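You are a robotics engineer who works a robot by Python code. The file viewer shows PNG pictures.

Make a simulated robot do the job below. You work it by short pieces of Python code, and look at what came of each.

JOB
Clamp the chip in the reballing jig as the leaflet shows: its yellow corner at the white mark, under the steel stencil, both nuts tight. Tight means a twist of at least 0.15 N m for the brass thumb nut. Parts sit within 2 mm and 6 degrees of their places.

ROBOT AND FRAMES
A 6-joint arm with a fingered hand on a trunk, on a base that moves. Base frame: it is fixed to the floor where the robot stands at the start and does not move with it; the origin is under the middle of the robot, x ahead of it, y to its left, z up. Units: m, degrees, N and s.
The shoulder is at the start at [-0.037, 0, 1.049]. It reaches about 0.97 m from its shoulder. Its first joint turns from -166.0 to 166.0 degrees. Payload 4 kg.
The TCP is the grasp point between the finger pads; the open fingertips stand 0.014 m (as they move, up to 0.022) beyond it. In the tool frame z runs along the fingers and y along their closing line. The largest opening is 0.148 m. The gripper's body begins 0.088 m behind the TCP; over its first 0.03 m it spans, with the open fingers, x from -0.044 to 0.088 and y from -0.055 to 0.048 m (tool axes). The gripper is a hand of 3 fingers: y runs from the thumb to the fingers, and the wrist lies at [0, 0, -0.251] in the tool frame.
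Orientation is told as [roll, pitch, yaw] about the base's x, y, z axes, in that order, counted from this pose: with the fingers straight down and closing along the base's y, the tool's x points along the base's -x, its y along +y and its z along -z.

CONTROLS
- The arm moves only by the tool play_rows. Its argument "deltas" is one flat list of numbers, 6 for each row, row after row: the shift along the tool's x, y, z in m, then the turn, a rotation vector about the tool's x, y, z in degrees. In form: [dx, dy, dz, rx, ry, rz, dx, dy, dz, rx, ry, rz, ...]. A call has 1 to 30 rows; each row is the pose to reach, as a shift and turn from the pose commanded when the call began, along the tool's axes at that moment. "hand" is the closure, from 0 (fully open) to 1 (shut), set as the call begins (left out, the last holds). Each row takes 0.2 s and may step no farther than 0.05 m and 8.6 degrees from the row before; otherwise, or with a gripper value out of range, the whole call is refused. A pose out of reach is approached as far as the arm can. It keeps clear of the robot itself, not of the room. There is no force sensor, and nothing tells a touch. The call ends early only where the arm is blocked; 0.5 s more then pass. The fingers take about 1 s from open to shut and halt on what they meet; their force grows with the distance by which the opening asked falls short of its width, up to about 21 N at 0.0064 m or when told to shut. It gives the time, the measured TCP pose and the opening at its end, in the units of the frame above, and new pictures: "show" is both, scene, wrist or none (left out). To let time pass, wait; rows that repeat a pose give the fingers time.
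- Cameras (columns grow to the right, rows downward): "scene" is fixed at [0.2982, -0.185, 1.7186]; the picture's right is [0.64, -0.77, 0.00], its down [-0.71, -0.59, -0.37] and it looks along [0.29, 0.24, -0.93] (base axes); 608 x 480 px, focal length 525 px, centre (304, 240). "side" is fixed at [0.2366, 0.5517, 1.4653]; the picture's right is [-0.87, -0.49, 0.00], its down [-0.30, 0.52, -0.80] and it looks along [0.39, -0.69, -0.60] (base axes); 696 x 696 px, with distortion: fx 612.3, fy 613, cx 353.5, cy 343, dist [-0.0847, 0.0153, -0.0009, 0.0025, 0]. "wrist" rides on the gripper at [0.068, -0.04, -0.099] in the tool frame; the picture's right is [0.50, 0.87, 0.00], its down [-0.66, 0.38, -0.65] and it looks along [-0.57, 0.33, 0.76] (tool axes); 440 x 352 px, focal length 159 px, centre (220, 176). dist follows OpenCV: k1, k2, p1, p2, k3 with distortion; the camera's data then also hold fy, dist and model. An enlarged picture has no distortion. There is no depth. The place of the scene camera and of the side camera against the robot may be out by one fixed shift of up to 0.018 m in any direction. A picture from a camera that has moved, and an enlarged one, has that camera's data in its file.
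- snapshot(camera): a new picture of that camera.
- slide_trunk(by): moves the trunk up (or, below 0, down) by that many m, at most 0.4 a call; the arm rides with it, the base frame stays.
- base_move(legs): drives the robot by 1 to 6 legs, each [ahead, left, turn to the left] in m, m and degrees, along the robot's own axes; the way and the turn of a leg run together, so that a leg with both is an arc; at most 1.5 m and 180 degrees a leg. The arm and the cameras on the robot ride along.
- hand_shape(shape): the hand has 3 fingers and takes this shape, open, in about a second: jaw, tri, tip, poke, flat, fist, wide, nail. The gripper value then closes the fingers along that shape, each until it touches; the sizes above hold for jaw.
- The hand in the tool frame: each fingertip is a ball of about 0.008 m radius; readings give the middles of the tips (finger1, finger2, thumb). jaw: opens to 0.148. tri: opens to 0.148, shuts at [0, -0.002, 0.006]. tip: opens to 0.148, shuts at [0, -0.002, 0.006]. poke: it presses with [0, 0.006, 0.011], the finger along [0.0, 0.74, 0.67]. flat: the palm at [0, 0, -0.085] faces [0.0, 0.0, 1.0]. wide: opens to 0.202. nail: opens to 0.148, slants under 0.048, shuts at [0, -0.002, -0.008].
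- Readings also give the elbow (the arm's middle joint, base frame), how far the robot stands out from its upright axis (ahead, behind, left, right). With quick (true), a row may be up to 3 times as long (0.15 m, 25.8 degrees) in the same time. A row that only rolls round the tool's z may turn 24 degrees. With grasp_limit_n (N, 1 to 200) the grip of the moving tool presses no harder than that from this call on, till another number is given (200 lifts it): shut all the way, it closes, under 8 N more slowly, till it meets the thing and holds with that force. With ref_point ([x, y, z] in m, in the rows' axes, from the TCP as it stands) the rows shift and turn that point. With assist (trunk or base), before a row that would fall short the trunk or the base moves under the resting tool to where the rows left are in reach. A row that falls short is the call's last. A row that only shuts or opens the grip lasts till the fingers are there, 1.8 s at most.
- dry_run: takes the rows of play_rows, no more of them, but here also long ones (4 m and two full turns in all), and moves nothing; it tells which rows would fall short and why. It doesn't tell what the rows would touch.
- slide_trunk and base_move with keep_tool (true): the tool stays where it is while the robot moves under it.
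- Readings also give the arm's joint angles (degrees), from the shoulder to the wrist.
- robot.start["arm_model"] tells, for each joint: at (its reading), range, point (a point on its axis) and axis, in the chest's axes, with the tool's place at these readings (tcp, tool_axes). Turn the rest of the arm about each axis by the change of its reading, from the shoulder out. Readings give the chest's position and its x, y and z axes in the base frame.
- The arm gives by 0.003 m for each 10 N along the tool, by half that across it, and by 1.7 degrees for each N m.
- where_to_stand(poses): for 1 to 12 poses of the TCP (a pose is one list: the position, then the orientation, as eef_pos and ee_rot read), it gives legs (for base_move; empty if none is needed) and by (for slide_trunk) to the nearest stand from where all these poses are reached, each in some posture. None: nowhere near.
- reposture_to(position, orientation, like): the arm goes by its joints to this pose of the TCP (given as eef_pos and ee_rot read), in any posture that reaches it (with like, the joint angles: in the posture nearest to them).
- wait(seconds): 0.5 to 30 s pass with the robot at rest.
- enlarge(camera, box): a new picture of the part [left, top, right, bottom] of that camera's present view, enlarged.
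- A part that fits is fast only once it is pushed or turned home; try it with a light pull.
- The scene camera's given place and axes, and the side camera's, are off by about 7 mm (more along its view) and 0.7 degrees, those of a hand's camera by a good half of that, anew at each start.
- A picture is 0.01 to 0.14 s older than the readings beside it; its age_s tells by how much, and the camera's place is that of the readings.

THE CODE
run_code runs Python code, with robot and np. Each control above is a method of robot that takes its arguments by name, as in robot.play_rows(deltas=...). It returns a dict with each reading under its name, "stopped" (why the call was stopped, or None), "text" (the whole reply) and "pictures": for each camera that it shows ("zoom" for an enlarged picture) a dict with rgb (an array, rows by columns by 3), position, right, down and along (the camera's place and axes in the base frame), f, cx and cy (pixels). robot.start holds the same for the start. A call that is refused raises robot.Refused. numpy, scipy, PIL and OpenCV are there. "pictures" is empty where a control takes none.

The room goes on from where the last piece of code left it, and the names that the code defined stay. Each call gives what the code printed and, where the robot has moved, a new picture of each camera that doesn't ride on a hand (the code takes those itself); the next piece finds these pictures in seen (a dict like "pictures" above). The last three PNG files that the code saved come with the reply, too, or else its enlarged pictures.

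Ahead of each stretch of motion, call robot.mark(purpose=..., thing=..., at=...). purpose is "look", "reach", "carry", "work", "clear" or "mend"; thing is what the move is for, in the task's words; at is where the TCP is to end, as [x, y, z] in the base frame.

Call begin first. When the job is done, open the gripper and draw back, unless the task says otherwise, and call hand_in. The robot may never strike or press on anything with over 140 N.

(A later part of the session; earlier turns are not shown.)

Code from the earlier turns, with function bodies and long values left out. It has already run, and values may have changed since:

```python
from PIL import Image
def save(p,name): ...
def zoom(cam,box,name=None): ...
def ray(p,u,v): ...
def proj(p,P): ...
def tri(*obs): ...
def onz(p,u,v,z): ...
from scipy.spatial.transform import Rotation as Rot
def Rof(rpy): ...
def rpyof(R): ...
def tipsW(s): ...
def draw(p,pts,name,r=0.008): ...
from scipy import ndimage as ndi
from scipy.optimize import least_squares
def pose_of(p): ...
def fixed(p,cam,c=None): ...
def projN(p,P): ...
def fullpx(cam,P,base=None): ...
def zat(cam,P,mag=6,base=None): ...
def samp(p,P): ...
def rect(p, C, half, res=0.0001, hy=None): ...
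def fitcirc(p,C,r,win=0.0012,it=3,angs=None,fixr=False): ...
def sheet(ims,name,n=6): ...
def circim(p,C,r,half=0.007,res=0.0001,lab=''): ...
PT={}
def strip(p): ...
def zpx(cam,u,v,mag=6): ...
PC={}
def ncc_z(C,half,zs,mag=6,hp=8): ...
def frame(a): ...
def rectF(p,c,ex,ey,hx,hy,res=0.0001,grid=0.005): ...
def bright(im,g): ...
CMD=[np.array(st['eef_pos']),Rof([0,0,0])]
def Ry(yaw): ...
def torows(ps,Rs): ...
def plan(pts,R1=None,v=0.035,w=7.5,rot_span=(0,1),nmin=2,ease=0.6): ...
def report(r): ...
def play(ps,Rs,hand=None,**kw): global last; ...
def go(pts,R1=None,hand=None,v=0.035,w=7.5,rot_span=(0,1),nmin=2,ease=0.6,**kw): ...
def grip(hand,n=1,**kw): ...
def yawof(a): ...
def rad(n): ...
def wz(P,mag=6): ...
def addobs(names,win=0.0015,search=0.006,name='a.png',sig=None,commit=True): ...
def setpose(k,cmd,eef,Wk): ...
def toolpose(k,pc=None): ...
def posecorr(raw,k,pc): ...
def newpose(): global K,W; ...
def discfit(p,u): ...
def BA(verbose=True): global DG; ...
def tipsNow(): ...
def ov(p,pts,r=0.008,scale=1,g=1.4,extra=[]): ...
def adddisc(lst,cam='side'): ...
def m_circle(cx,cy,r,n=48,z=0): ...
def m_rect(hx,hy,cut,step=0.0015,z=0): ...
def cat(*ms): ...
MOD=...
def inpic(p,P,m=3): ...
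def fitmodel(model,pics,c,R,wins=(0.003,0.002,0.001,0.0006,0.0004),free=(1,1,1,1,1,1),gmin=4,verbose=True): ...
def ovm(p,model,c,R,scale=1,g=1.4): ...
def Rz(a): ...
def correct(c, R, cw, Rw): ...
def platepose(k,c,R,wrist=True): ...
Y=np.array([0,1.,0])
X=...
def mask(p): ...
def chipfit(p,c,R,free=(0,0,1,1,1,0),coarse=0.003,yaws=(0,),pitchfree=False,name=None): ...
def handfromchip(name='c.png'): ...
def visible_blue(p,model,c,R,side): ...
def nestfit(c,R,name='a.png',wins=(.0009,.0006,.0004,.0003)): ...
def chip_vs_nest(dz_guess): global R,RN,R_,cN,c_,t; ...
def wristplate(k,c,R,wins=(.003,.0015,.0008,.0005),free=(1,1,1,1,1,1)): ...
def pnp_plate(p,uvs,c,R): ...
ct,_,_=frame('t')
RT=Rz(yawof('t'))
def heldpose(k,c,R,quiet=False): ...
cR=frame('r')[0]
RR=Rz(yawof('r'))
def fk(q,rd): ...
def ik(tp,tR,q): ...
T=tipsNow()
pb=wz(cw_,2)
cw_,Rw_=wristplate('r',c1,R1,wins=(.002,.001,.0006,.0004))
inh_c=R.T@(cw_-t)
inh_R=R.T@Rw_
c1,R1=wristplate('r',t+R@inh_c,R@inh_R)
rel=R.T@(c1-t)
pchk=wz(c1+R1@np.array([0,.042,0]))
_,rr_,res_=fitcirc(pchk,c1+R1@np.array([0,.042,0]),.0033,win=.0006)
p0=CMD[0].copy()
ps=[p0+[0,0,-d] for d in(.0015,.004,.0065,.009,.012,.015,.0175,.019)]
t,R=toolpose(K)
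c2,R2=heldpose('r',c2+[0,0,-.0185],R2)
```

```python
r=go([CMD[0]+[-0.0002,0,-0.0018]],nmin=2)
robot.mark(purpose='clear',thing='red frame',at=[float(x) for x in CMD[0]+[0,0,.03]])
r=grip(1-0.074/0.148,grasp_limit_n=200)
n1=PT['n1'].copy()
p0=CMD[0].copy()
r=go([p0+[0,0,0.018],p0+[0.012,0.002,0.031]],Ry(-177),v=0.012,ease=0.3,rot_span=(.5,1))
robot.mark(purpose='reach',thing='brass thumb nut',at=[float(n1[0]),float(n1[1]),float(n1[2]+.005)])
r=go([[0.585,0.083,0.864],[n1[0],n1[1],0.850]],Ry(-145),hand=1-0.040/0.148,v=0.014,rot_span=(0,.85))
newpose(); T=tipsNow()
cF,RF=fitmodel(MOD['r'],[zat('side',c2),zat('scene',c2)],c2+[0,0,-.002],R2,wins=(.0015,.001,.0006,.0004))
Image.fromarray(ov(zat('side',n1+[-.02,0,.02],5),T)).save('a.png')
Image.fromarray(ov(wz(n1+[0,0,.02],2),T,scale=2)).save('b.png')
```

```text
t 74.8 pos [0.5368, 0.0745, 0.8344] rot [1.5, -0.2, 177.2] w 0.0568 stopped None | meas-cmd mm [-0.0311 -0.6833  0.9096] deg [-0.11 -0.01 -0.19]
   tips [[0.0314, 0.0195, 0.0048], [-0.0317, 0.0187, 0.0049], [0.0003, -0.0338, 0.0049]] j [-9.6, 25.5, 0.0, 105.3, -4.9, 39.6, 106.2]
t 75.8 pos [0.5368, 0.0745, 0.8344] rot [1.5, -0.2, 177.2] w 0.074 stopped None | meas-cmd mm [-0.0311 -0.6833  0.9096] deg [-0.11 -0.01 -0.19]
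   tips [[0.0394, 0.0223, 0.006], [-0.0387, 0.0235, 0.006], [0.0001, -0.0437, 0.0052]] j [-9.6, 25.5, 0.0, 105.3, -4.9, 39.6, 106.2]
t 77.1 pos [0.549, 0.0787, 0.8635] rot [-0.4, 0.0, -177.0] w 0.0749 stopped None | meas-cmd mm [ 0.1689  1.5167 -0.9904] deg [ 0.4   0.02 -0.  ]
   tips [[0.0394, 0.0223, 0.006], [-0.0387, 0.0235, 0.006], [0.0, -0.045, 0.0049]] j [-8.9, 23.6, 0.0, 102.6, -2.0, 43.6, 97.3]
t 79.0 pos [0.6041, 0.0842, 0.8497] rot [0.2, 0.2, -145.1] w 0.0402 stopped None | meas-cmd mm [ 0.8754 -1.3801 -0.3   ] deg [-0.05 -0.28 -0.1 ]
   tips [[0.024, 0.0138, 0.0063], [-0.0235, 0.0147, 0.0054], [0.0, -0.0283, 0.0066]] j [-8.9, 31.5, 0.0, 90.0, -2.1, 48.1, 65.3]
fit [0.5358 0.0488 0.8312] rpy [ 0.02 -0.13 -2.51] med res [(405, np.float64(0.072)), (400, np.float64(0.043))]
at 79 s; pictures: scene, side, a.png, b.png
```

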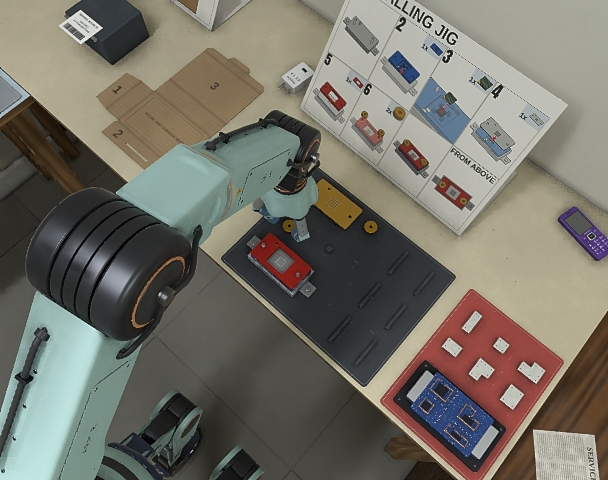

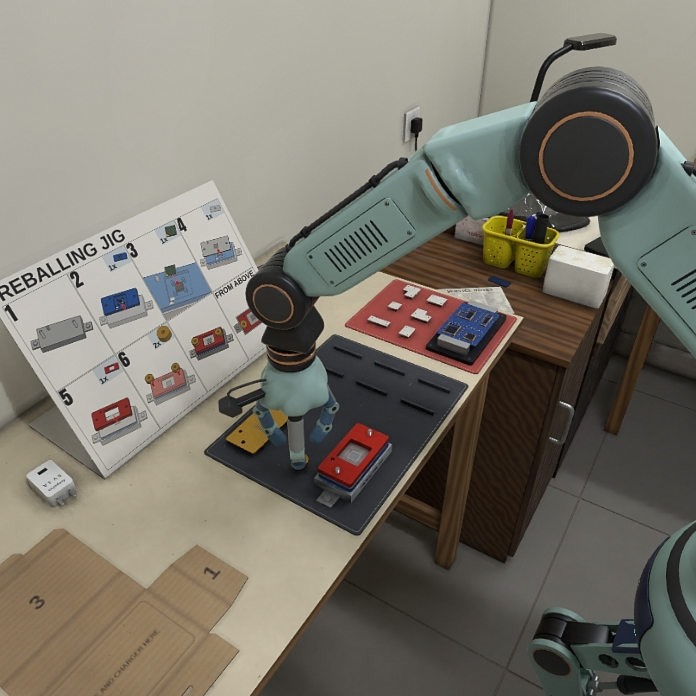

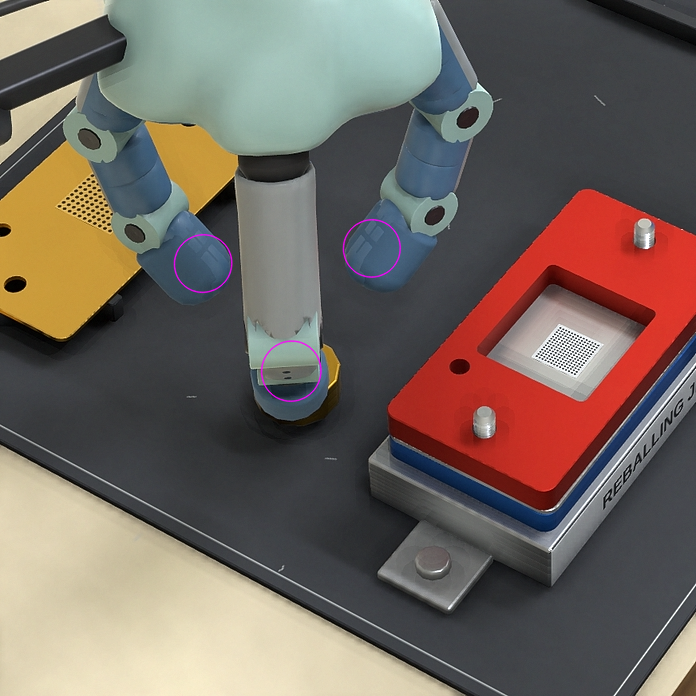

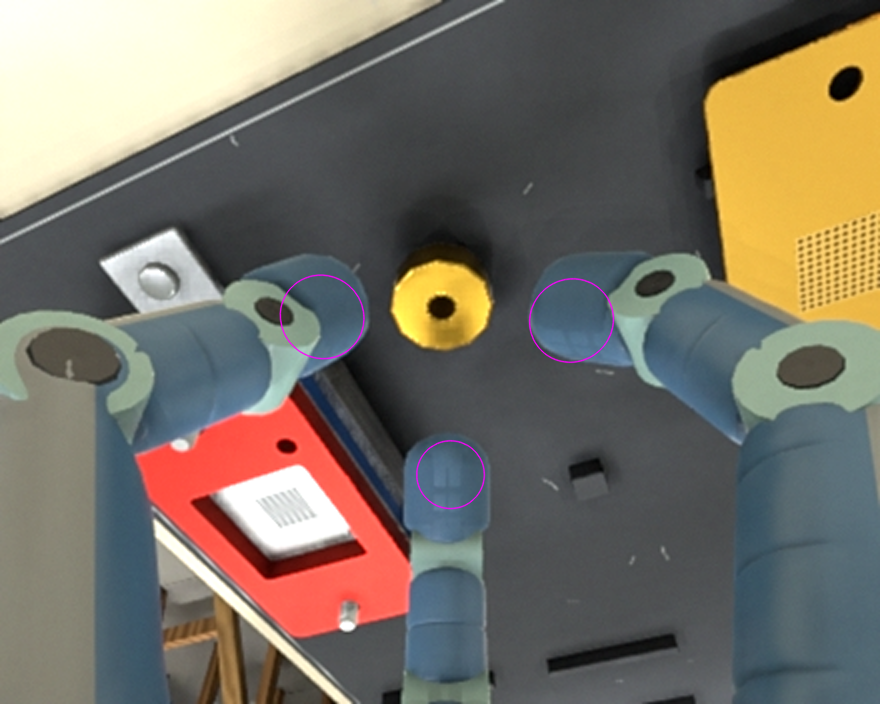

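```python
def m_gon(a,n=12,k=5):
    P=[];N=[]
    for i in range(n):
        th=2*np.pi*i/n; u=np.array([np.cos(th),np.sin(th),0]); v=np.array([-u[1],u[0],0])
        for s in np.linspace(-.7,.7,k): P.append(u*a+v*s*a*np.tan(np.pi/n)); N.append(u)
    return np.array(P),np.array(N)
p=wz(n1); C,rr_,res_=fitcirc(p,n1,.0034,win=.0015); print(C-n1,rr_,res_)
Image.fromarray(bright(rectF(p,C,X,Y,.02,.02,0.00005,grid=.0025),1.0)).save('c.png')
r=go([CMD[0]+[0,0,0.008]],nmin=1)
r=robot.hand_shape(shape='nail'); last=r
r=grip(1-0.038/0.148)
r=go([[n1[0],n1[1],n1[2]+0.016]],v=0.010)
newpose(); T=tipsNow()
Image.fromarray(ov(zat('side',n1+[-.02,0,.02],5),T)).save('a.png')
Image.fromarray(ov(wz(n1+[0,0,.005],2),T,scale=2)).save('b.png')
```

```text
[-0.0008 -0.0006  0.    ] 0.0036990481254872277 0.06573143030619549
t 79.6 pos [0.6033, 0.0851, 0.8573] rot [0.2, 0.3, -145.2] w 0.0402 stopped None | meas-cmd mm [ 0.0754 -0.4801 -0.7   ] deg [ 0.01 -0.36 -0.2 ]
   tips [[0.024, 0.0138, 0.0063], [-0.0235, 0.0147, 0.0054], [0.0, -0.0283, 0.0066]] j [-9.0, 30.7, 0.0, 90.2, -2.1, 48.7, 65.4]
t 83.1 pos [0.6034, 0.085, 0.8573] rot [0.2, 0.3, -145.2] w 0.0385 stopped None | meas-cmd mm [ 0.1754 -0.5801 -0.7   ] deg [ 0.01 -0.36 -0.2 ]
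   tips [[0.0231, 0.0127, -0.0076], [-0.0228, 0.0124, -0.0085], [0.0001, -0.0283, -0.0085]] j [-9.0, 30.7, 0.0, 90.2, -2.1, 48.7, 65.4]
t 84.2 pos [0.6041, 0.0844, 0.831] rot [0.2, 0.2, -145.2] w 0.0382 stopped None | meas-cmd mm [ 0.8754 -1.1801  0.9062] deg [-0.05 -0.28 -0.2 ]
   tips [[0.0231, 0.0127, -0.0076], [-0.0228, 0.0124, -0.0085], [-0.0001, -0.0273, -0.0087]] j [-8.9, 33.3, 0.0, 90.2, -2.2, 46.1, 65.4]
at 84 s; pictures: scene, side, c.png, a.png, b.png
```

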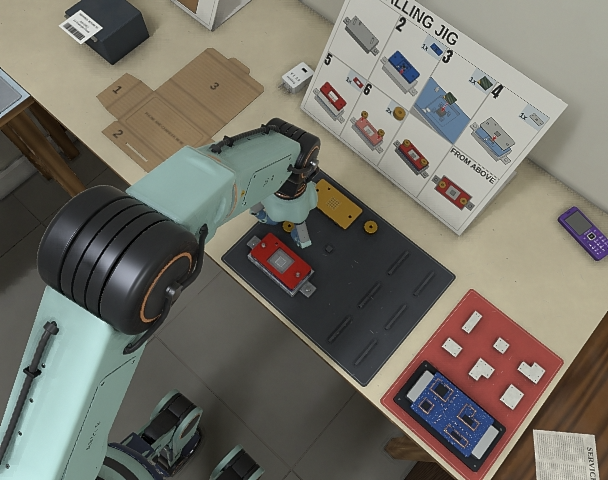

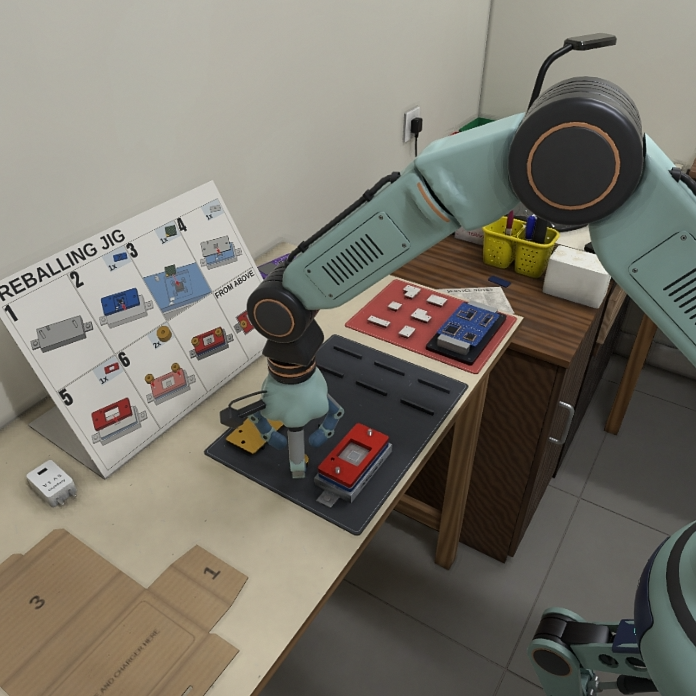

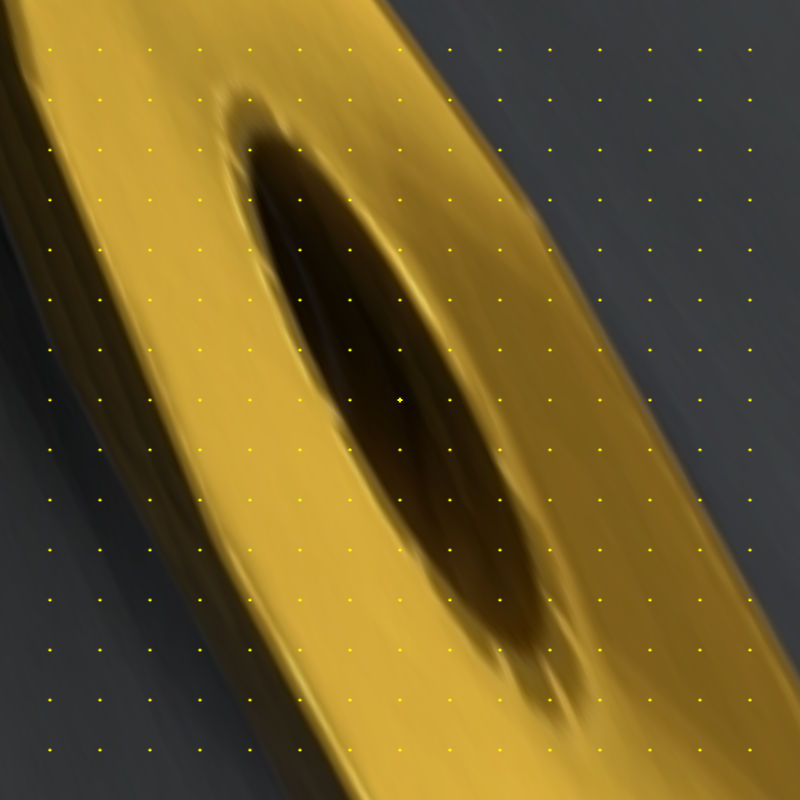

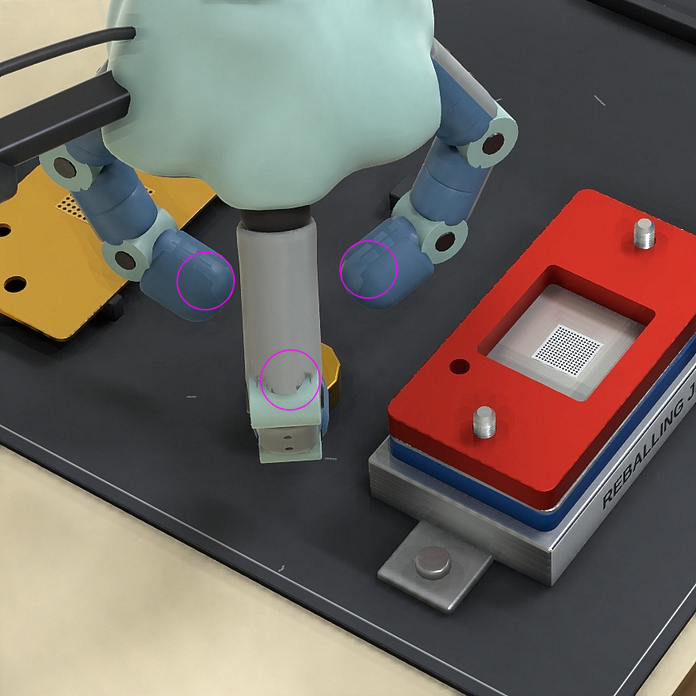

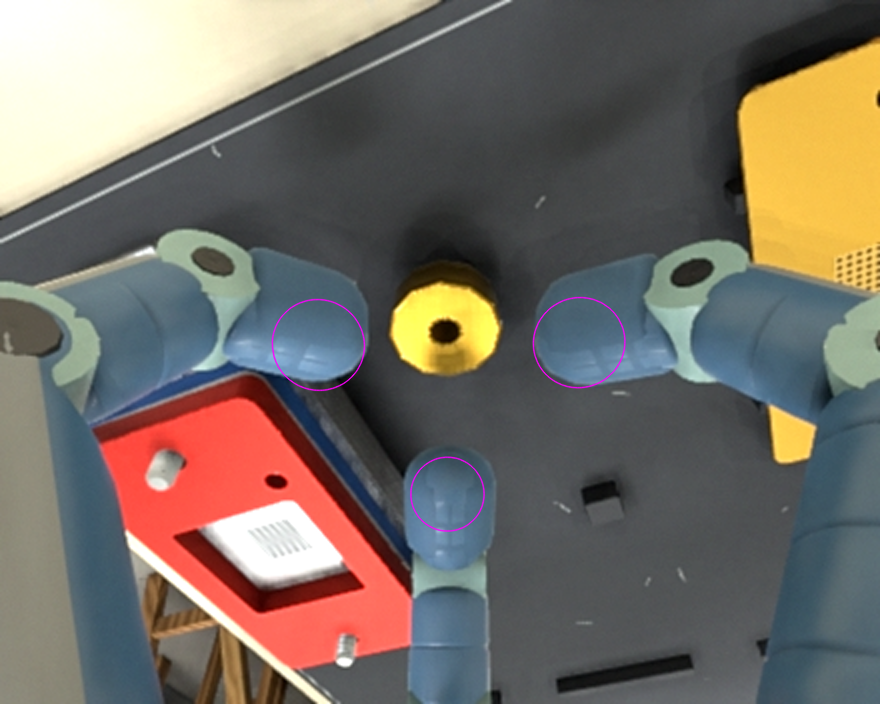

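```python
EX=np.array([1.,0,0]);EY=np.array([0,1.,0])
MOD['n']=cat(m_gon(.01215),m_circle(0,0,.00333,36))
def nutfit(c,yaw=None,free=(0,0,1,1,1,1),R=None,name='c.png',mag=5):
    p=wz(c,mag); best=None
    if R is None:
        C,rr_,res_=fitcirc(p,c,.00333,win=.002,fixr=True)
        sc=[]
        for a in np.arange(0,30,1.):
            P,N=m_gon(.01225); Rr=Rz(a); Q=C+P@Rr.T; Nw=N@Rr.T
            sc.append(np.clip(samp(p,Q-Nw*.00015)[:,0]-samp(p,Q+Nw*.00015)[:,0],0,None).mean())
        R=Rz(float(np.argmax(sc))); c=C
    c,R=fitmodel(MOD['n'],[p],c,R,wins=(.0007,.0005,.0003),free=free)
    t,Rt=toolpose(K); print('   nut in tool mm',Rt.T@(c-t)*1e3)
    Image.fromarray(ovm(p,MOD['n'],c,R,2,g=1.0)).save(name); return c,R
cn_,Rn_=nutfit(n1)
Image.fromarray(bright(rectF(wz(n1),cn_,Rn_[:,0],Rn_[:,1],.02,.02,0.00005,grid=.0025),1.0)).save('a.png')
t,R=toolpose(K); print((cn_-t)*1e3,n1[2]-t[2])
```

```text
fit [0.6029 0.0851 0.813 ] rpy [ 0.    0.   -4.75] med res [(96, np.float64(0.005))]
   nut in tool mm [-1.481  -0.6692 17.1825]
[ -1.5483  -0.2946 -17.1871] -0.01609084824481488
at 84 s; pictures: c.png, a.png
```

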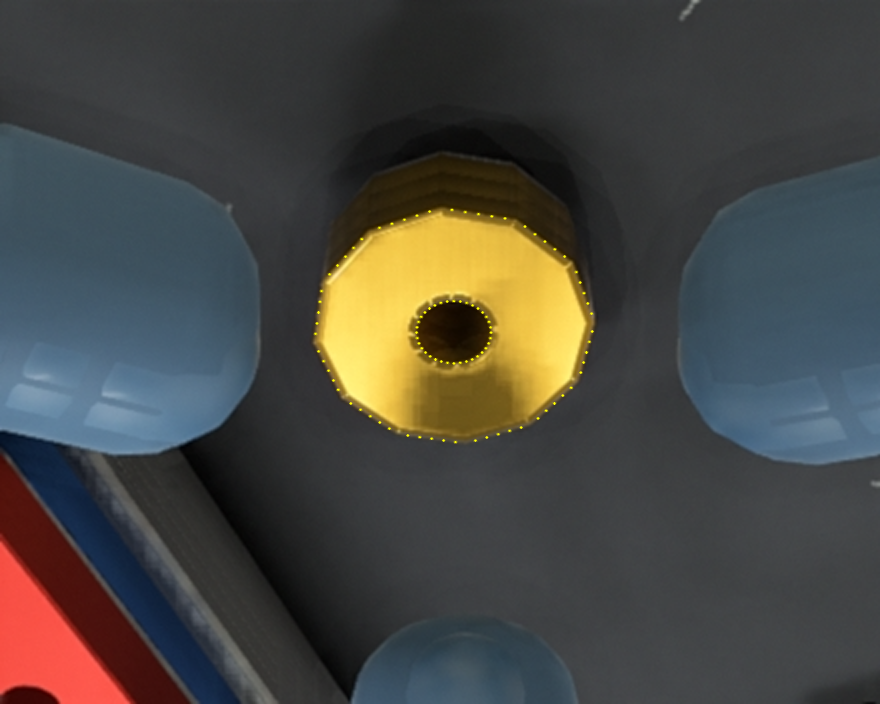

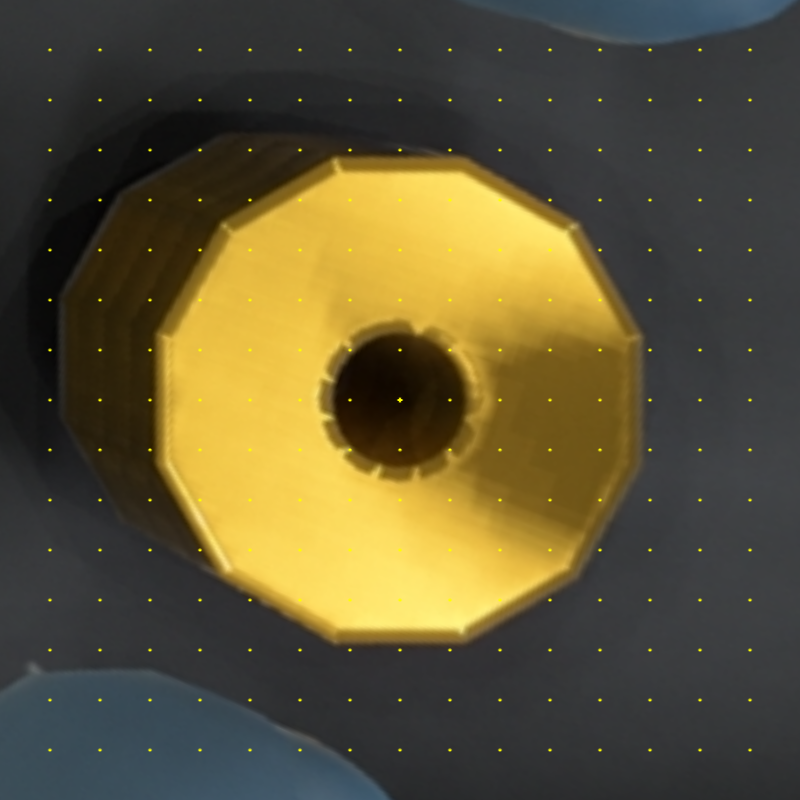

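```python
mv=cn_+[0,0,-0.0052]-t; p1=CMD[0]+mv
r=go([p1+[0,0,.012],p1],v=0.007,ease=0.9)
newpose(); cn_,Rn_=nutfit(cn_,R=None); t,R=toolpose(K); rel=R.T@(cn_-t)
if np.linalg.norm(rel[:2])<0.0025 and abs(rel[2]+.0052)<.002:
    r=grip(1.0,grasp_limit_n=8)
    newpose(); cn_,Rn_=nutfit(cn_,R=None)
T=tipsNow(); print((T-cn_)*1e3,np.linalg.norm((T-cn_)[:,:2],axis=1)*1e3)
Image.fromarray(ov(zat('side',n1+[-.02,0,.01],6),T)).save('a.png')
```

```text
t 85.7 pos [0.6017, 0.0841, 0.8072] rot [0.2, 0.2, -145.2] w 0.0382 stopped None | meas-cmd mm [ 0.0237 -1.1855 -0.5067] deg [-0.05 -0.28 -0.2 ]
   tips [[0.0231, 0.0127, -0.0076], [-0.0228, 0.0124, -0.0085], [-0.0001, -0.0273, -0.0087]] j [-8.7, 35.3, 0.0, 91.2, -2.2, 43.1, 65.4]
fit [0.6033 0.0861 0.8141] rpy [ 0.    0.   25.19] med res [(96, np.float64(0.004))]
   nut in tool mm [ 1.802  -0.5676 -6.7875]
t 87.0 pos [0.6018, 0.0842, 0.8071] rot [0.2, 0.2, -145.2] w 0.0228 stopped None | meas-cmd mm [ 0.1237 -1.0855 -0.6067] deg [-0.05 -0.28 -0.2 ]
   tips [[0.016, 0.0088, -0.0086], [-0.0138, 0.0075, -0.0095], [0.0007, -0.0205, -0.0095]] j [-8.7, 35.3, 0.0, 91.2, -2.2, 43.1, 65.4]
fit [0.6011 0.0827 0.8105] rpy [ 0.    0.   26.43] med res [(93, np.float64(0.058))]
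   nut in tool mm [-2.037   0.9866 -3.2013]
[[ 19.2486   3.9135   5.4503]
 [ -5.9361 -12.0733   6.2819]
 [-10.0678  19.1865   6.2735]] [19.6424 13.4537 21.6675]
at 87 s; pictures: scene, side, c.png, a.png
```

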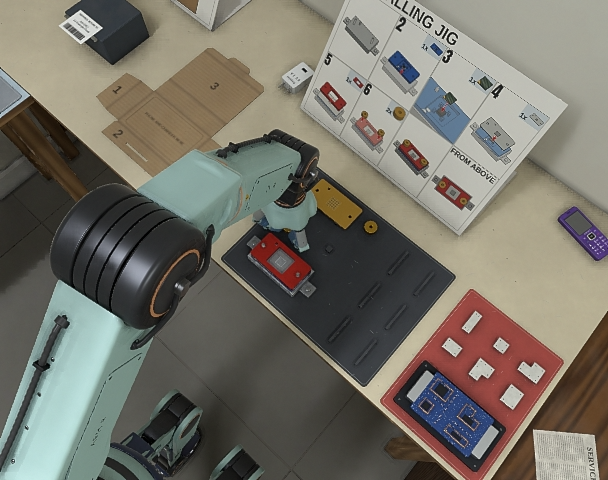

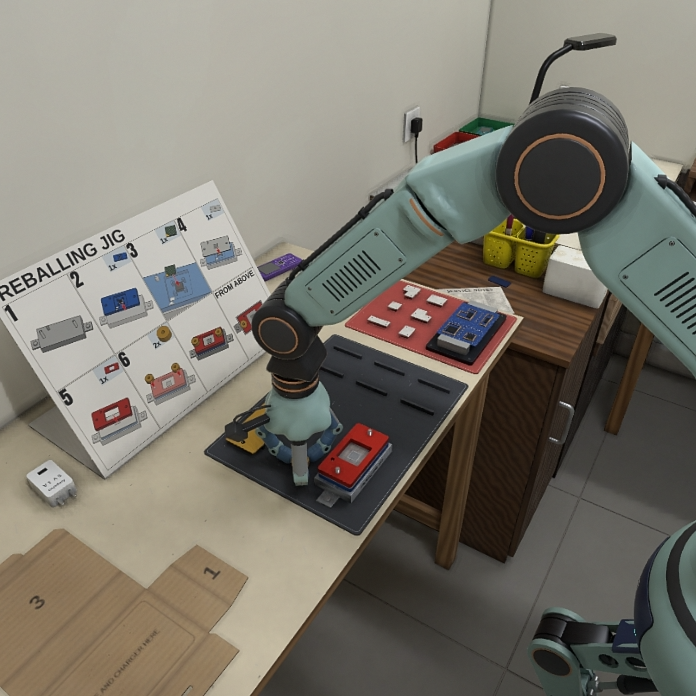

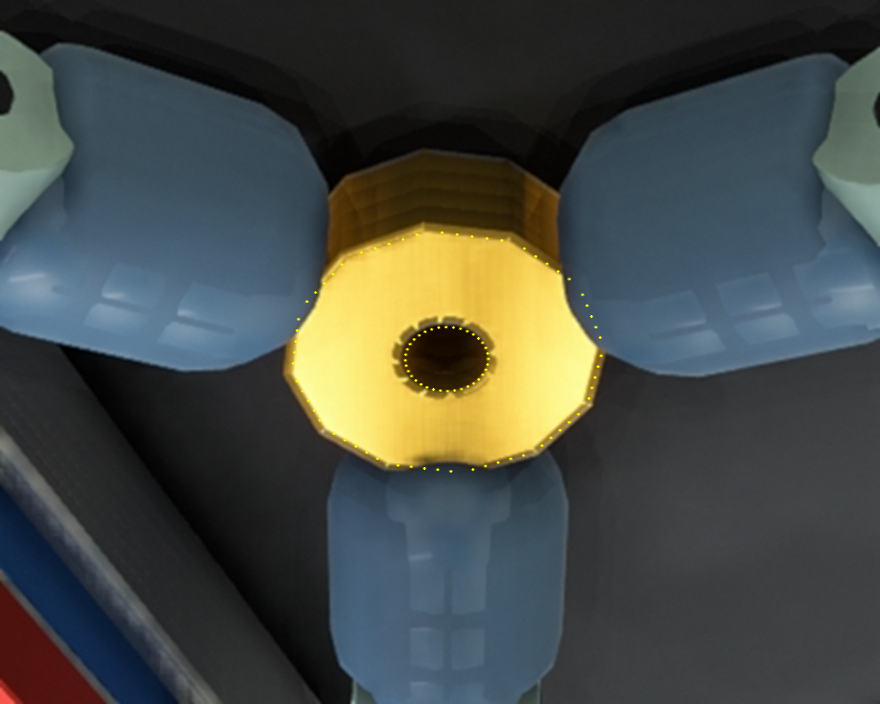

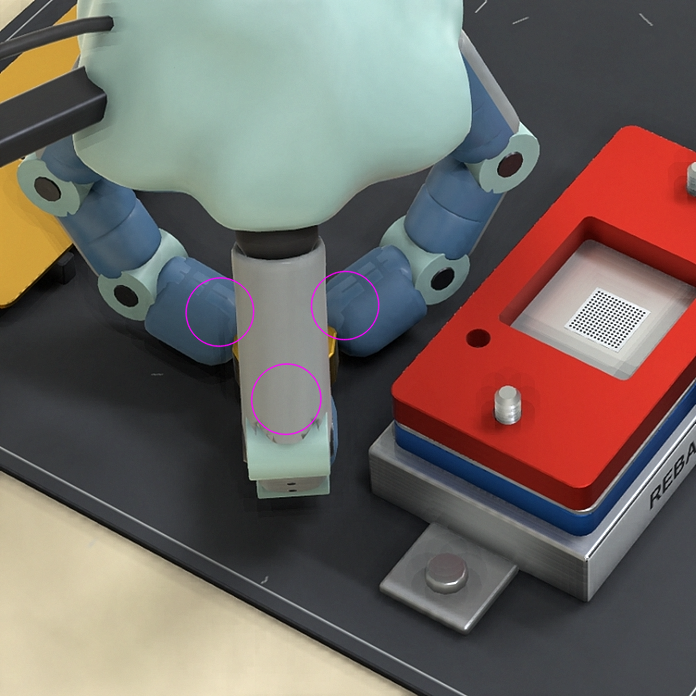

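```python
import io,contextlib
def edge_score(p,model,c,R):
    P,N=model; Q=c+P@R.T; Nw=N@R.T; s=np.linspace(-.0003,.0003,21)
    I=ndi.gaussian_filter1d(samp(p,Q[:,None]+Nw[:,None]*s[None,:,None]),2,axis=1,mode='nearest'); g=np.linalg.norm(np.gradient(I,axis=1),axis=2)
    return (np.sqrt(g[:,9:12].max(1))*(np.abs(g.argmax(1)-10)<=2)).mean()
def nutfit(c,name='c.png',mag=5,tilt=False,dzs=(-3,-1.5,0,1.5,3),verbose=True):
    p=wz(c,mag); C0,_,_=fitcirc(p,c,.00333,win=.002,fixr=True); d=C0-p['position']; d=d/d[2]; best=None
    for dz in dzs:
        C=C0+d*dz*1e-3; sc=[]
        for a in np.arange(0,30,1.):
            P,N=m_gon(.01215); Rr=Rz(a); Q=C+P@Rr.T; Nw=N@Rr.T
            sc.append(np.clip(samp(p,Q-Nw*.00015)[:,0]-samp(p,Q+Nw*.00015)[:,0],0,None).mean())
        c1,R1=fitmodel(MOD['n'],[p],C,Rz(float(np.argmax(sc))),wins=(.0004,.0003,.0003),free=(0,0,1,1,1,1),verbose=False)
        if tilt: c1,R1=fitmodel(MOD['n'],[p],c1,R1,wins=(.0004,.0003),verbose=False)
        s=edge_score(p,MOD['n'],c1,R1)
        if best is None or s>best[0]: best=(s,c1,R1)
    s,c,R=best; t,Rt=toolpose(K)
    if verbose: print('nut',c,'rpy',Rot.from_matrix(R).as_euler('xyz',degrees=True).round(1),'score',round(s,2),'in tool mm',Rt.T@(c-t)*1e3)
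    if name: Image.fromarray(ovm(p,MOD['n'],c,R,2,g=1.0)).save(name)
    return c,R
cn_,Rn_=nutfit(np.array([0.6033,0.0861,0.8141]),tilt=True,name='a.png')
robot.mark(purpose='carry',thing='brass thumb nut',at=[float(PT['tA'][0]),float(PT['tA'][1]),0.843])
t,R=toolpose(K); inh_c=R.T@(cn_-t)
r=go([CMD[0]+[0,0,0.028]],v=0.010,ease=0.7)
newpose(); t,R=toolpose(K); cn_,Rn_=nutfit(t+R@inh_c,tilt=True)
```

```text
nut [0.6024 0.086  0.8146] rpy [ 0.2  1.1 27. ] score 2.23 in tool mm [ 0.9402 -0.9317 -7.3673]
t 88.3 pos [0.6031, 0.0854, 0.8355] rot [0.2, 0.3, -145.2] w 0.0221 stopped None | meas-cmd mm [ 1.4237  0.1145 -0.2067] deg [ 0.01 -0.36 -0.2 ]
   tips [[0.0159, 0.0093, -0.008], [-0.0138, 0.0075, -0.0095], [-0.0007, -0.0193, -0.0091]] j [-8.9, 32.6, 0.0, 90.8, -2.2, 46.2, 65.5]
nut [0.6031 0.0869 0.8426] rpy [-0.1  1.8 26.6] score 1.55 in tool mm [ 1.0617 -0.8777 -7.4342]
at 88 s; pictures: scene, side, a.png, c.png
```

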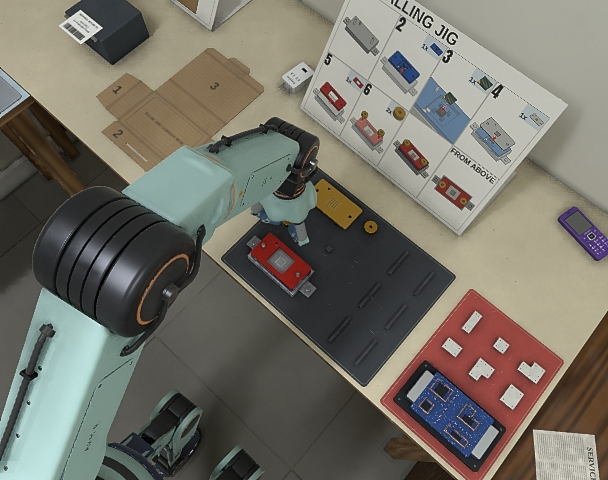

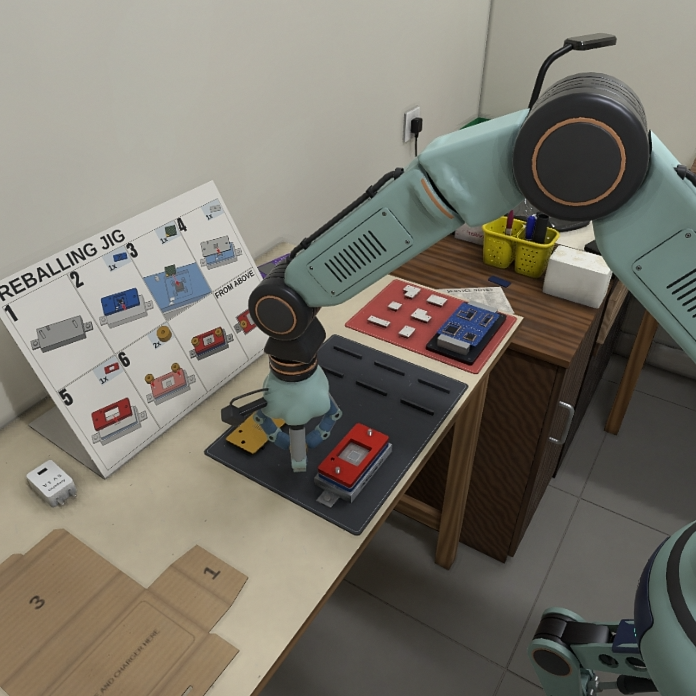

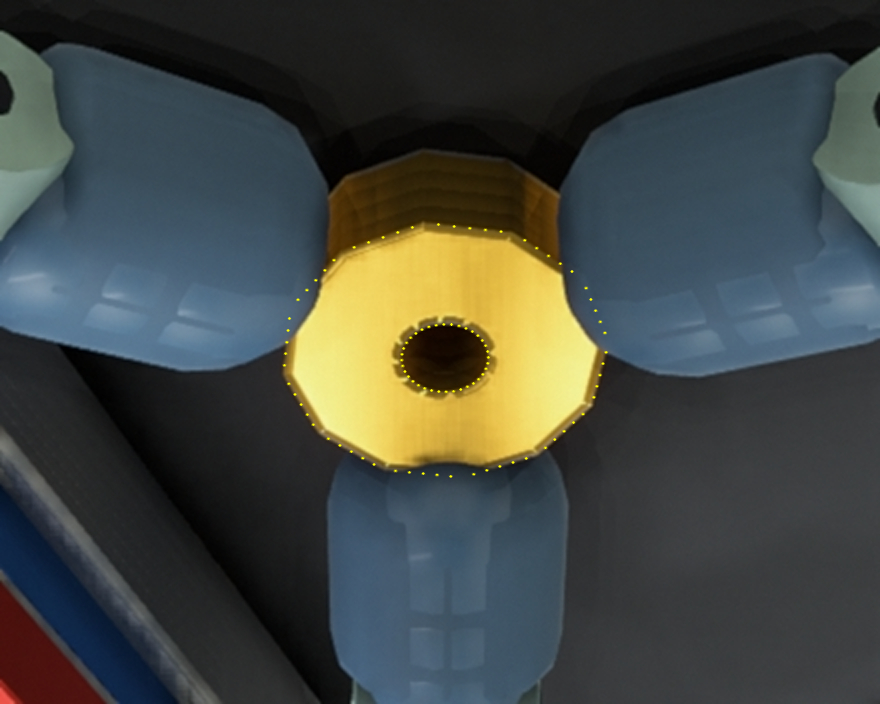

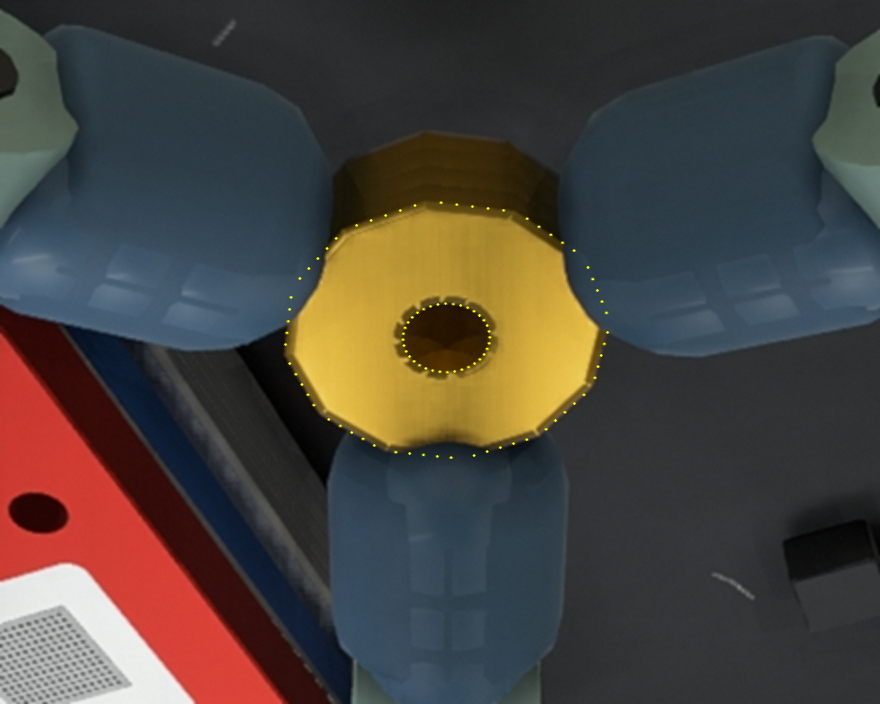

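```python
inh_c=R.T@(cn_-t); inh_R=R.T@Rn_; HN=0.0105
Rt=Ry(-50); cw=PT['tA']+[0,0,HN+0.004]; tgt=cw-Rt@inh_c; print(tgt)
p0=CMD[0].copy()
r=go([p0+[-0.004,0,0.012],[0.57,0.088,0.854],[tgt[0]+.002,tgt[1],0.851],tgt],Rt,v=0.02,w=8.4,rot_span=(0.0,1),ease=0.3)
newpose(); t,R=toolpose(K); cn_,Rn_=nutfit(t+R@inh_c,tilt=True)
Image.fromarray(ov(zat('side',PT['tA']+[0,0,.0],6),[])).save('a.png')
Image.fromarray(ovm(wz(PT['tA'],1.6),MOD['r'],cF,RF,2)).save('b.png')
```

```text
[0.5386 0.0908 0.8458]
t 91.3 pos [0.5414, 0.0914, 0.8461] rot [0.2, -0.1, -50.2] w 0.0218 stopped None | meas-cmd mm [2.8465 0.5881 0.3062] deg [ 0.05 -0.22 -0.2 ]
   tips [[0.0148, 0.0089, -0.0097], [-0.0151, 0.0082, -0.009], [0.0004, -0.0187, -0.0079]] j [-10.8, 24.6, 0.0, 104.5, -3.0, 40.7, -26.8]
nut [0.5387 0.0913 0.8535] rpy [ 0.6 -0.8  1.4] score 1.99 in tool mm [ 0.4128 -1.0562 -7.67  ]
at 91 s; pictures: scene, side, c.png, a.png, b.png
```

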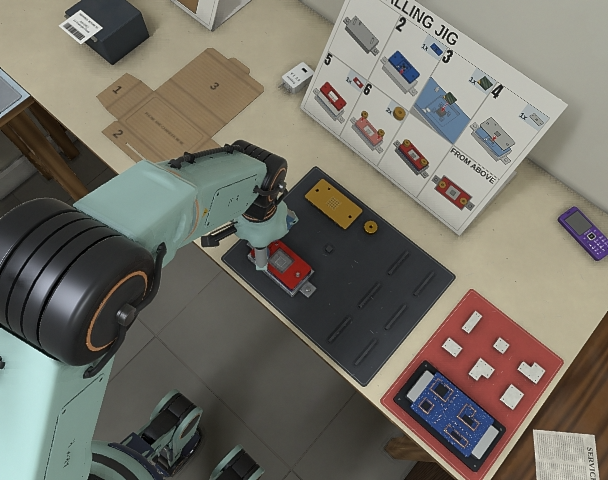

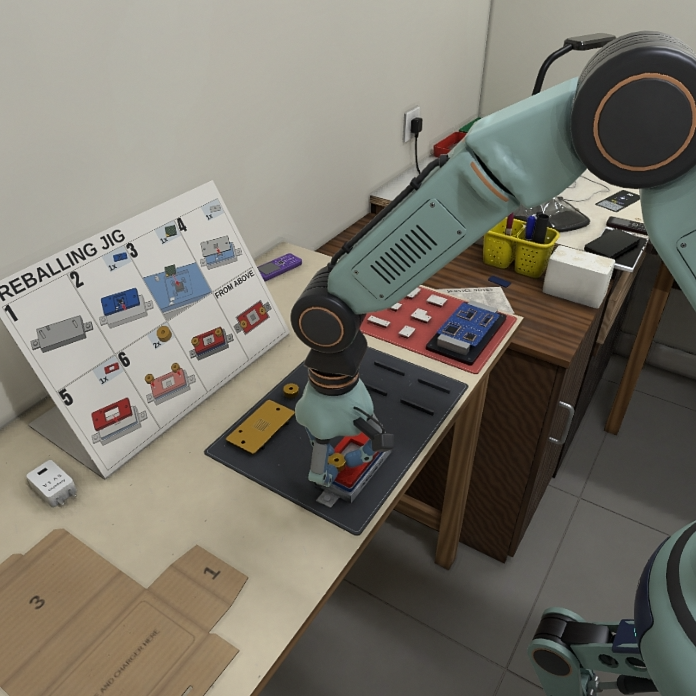

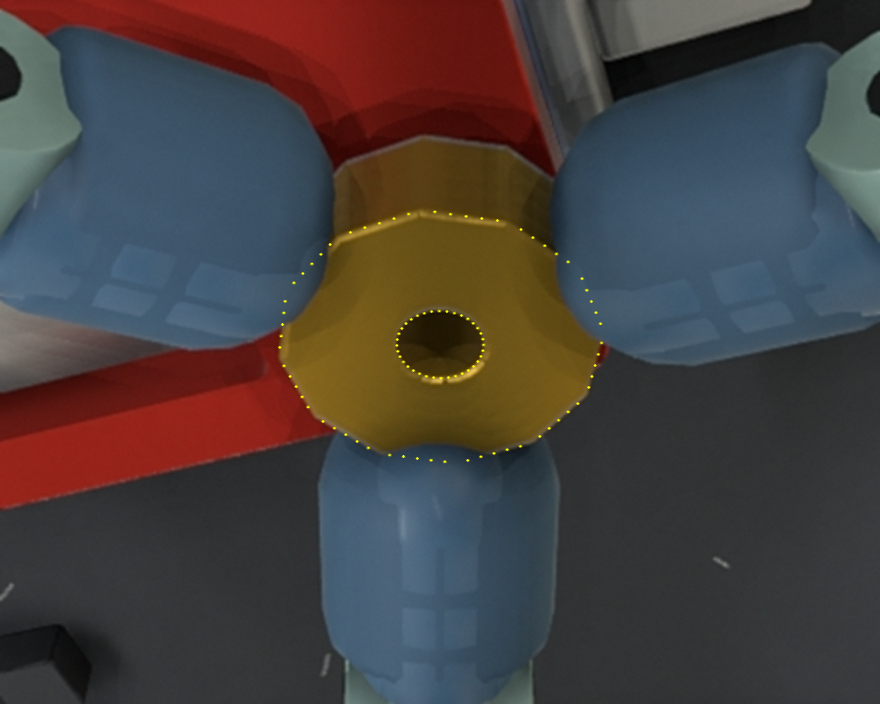

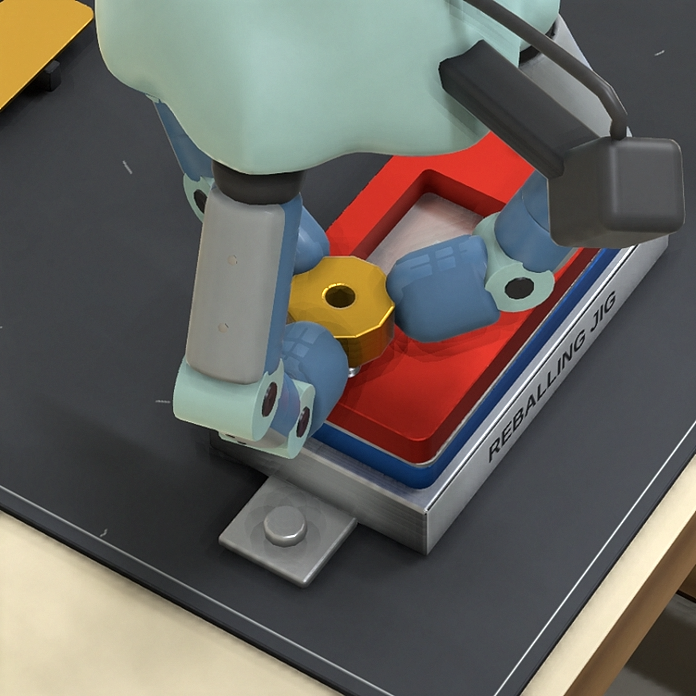

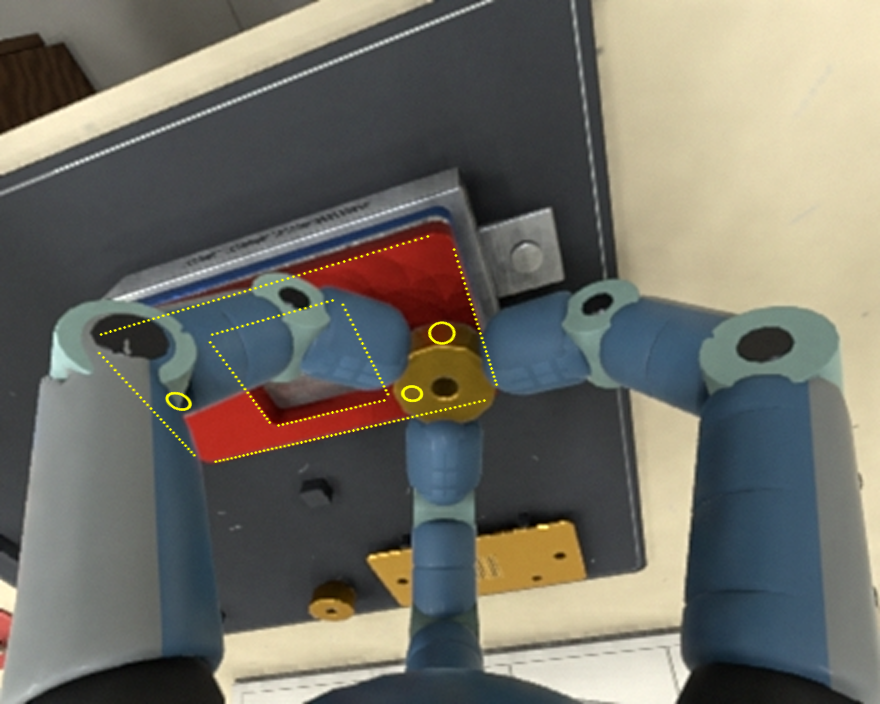

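```python
def localize(names,extra=None,win=.0018):
    # correct this pose of the hand from static circles seen by the wrist camera
    obs=[];ims=[]
    for n in names:
        p=wz(PT[n]); 
        if not inpic(p,PT[n][None],20)[0]: continue
        C,r_,res=fitcirc(p,PT[n],rad(n)*(1.028 if n[0] in'h' else 1.02),win=win,fixr=True); C,r_,res=fitcirc(p,C,rad(n)*1.025,win=.0005)
        ok=res<0.06 and abs(r_/rad(n)-1.02)<.08; print('  ',n,(C-PT[n])*1e3,round(r_*1e3,2),round(res,3),ok); ims.append(circim(p,C,r_,lab=n))
        if ok: obs.append((n,p['raw'],projN(p,C)))
    def f(x):
        r=[(projN(fixed(posecorr(raw,K,x),'wrist'),PT[n])-uv)/0.7 for n,raw,uv in obs]
        return np.concatenate(r+[x[:3]/np.radians(.1),x[3:]/.001])
    s=least_squares(f,PC[K],x_scale=1e-3,loss='soft_l1'); PC[K]=s.x; print('pose corr',np.degrees(s.x[:3]),s.x[3:]*1e3,'res',np.round(s.fun[:-6],1))
    return ims
ims=localize(['hA','gA','gB','gP','n2']); sheet(ims,'b.png')
t,R=toolpose(K); cn_,Rn_=nutfit(cn_,tilt=True)
ps_=zat('side',cn_); Cs,r_,res=fitcirc(ps_,cn_,.00333,win=.0015); print('side',Cs,r_,res)
print('wrist-stud',(cn_-PT['tA'])*1e3,'side-stud',(Cs-PT['tA'])*1e3)
cf_,_=fitmodel(MOD['r'],[wz(cF+RF@np.array([x,y,0]),4) for x,y in((-.02,.04),(.02,0),(.02,-.03))],cF,RF,wins=(.0008,.0005,.0003),free=(0,0,0,1,1,0)); print((cf_-cF)*1e3)
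sheet([circim(ps_,Cs,r_,half=.016,res=.00005)],'a.png')
```

```text
hA [-0.4374  0.5645  0.    ] 4.57 0.066 False
   gA [-0.5931  0.8219  0.    ] 3.22 0.033 True
   gB [-0.6317  0.9201  0.    ] 3.23 0.034 True
   gP [-0.6309  0.9012  0.    ] 2.75 0.034 True
   n2 [-0.5981  0.9274  0.    ] 3.12 0.085 False
pose corr [-0.0077 -0.0066 -0.014 ] [ 0.2727 -0.7453  0.1774] res [-0.  -0.   0.2  0.1 -0.3  0. ]
nut [0.5388 0.0906 0.8538] rpy [ 0.7 -0.7  1.4] score 1.9 in tool mm [ 0.5449 -1.1385 -7.8504]
side [0.5387 0.091  0.8538] 0.0033579355972285156 0.02820160560405157
wrist-stud [ 1.6358 -0.4902 15.1118] side-stud [ 1.4654 -0.1097 15.1118]
fit [0.536  0.0483 0.8312] rpy [ 0.02 -0.13 -2.51] med res [(81, np.float64(0.049)), (133, np.float64(0.037)), (99, np.float64(0.032))]
[ 0.1696 -0.4731  0.    ]
at 91 s; pictures: b.png, c.png, a.png
```

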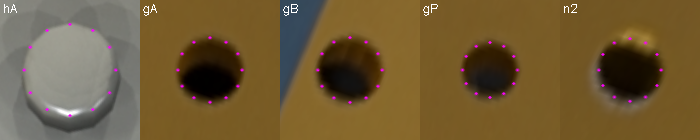

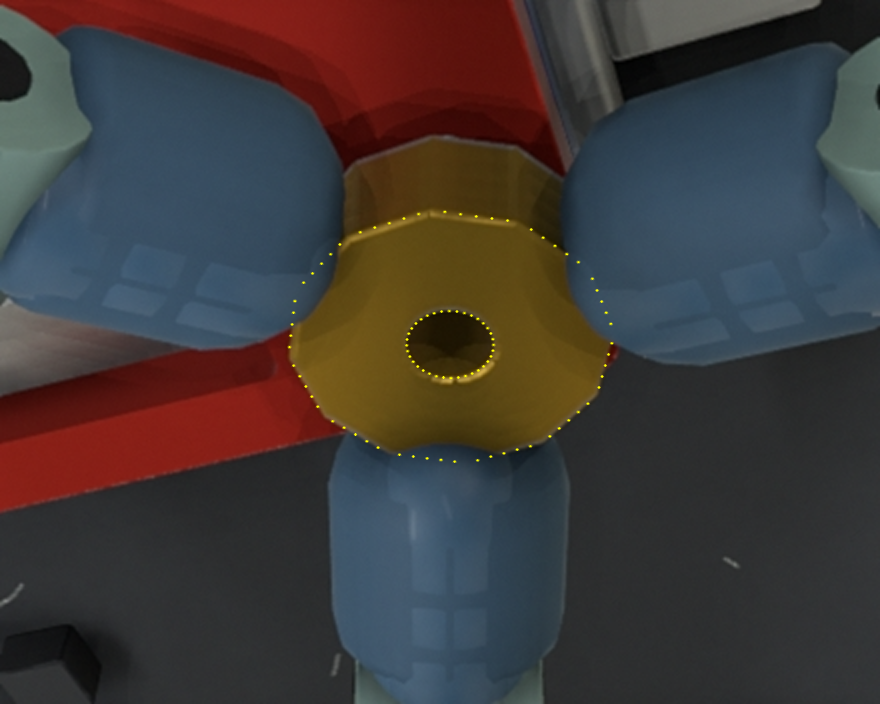

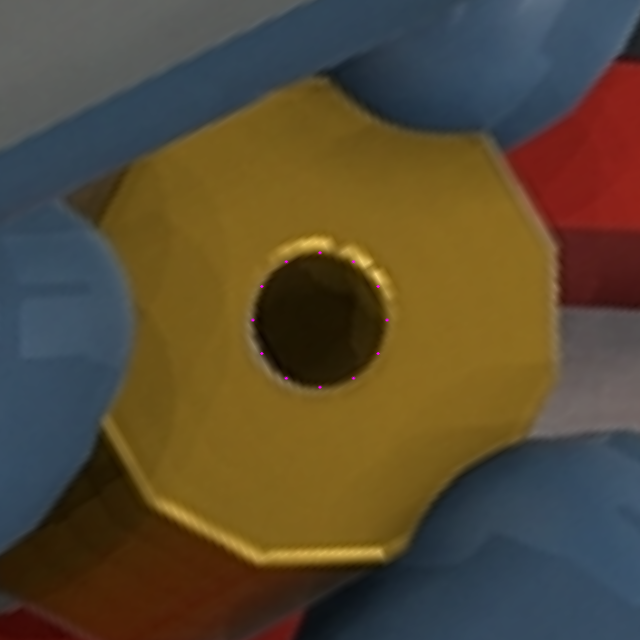

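```python
def nut_vs_stud(n,guess,loc=('gA','gB','gP'),side=True):
    global t,R,cn_,Rn_
    newpose()
    with contextlib.redirect_stdout(io.StringIO()): localize(list(loc))
    t,R=toolpose(K); cn_,Rn_=nutfit(guess if guess is not None else t+R@inh_c,tilt=True)
    print('wrist-stud',(cn_-PT[n])*1e3,'tcp-stud',(t-PT[n])*1e3,'pose corr',PC[K][3:]*1e3)
    if side:
        ps_=zat('side',cn_); Cs,r_,res=fitcirc(ps_,cn_,.00333,win=.0015); print('side-stud',(Cs-PT[n])*1e3,round(r_*1e3,2),round(res,3))
        Image.fromarray(ov(ps_,[])).save('a.png'); return Cs-PT[n]
r=go([CMD[0]+[-0.0015,0.0001,-0.0035]],nmin=2)
d=nut_vs_stud('tA',None)
```

```text
t 92.0 pos [0.5387, 0.0913, 0.8423] rot [0.2, -0.1, -50.3] w 0.0213 stopped None | meas-cmd mm [1.6465 0.3881 0.0062] deg [ 0.05 -0.22 -0.3 ]
   tips [[0.0148, 0.0089, -0.0097], [-0.0151, 0.0082, -0.009], [0.0004, -0.0187, -0.0079]] j [-10.9, 24.8, 0.0, 104.9, -3.1, 40.1, -26.5]
nut [0.5373 0.0905 0.8501] rpy [0.  0.1 1.9] score 2.15 in tool mm [ 0.3582 -0.9382 -7.7048]
wrist-stud [ 0.1413 -0.5198 11.3855] tcp-stud [ 1.1093 -0.1973  3.6828] pose corr [ 0.1205 -0.5586  0.4374]
side-stud [ 0.107  -0.1647 11.3855] 3.36 0.018
at 92 s; pictures: scene, side, c.png, a.png
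```

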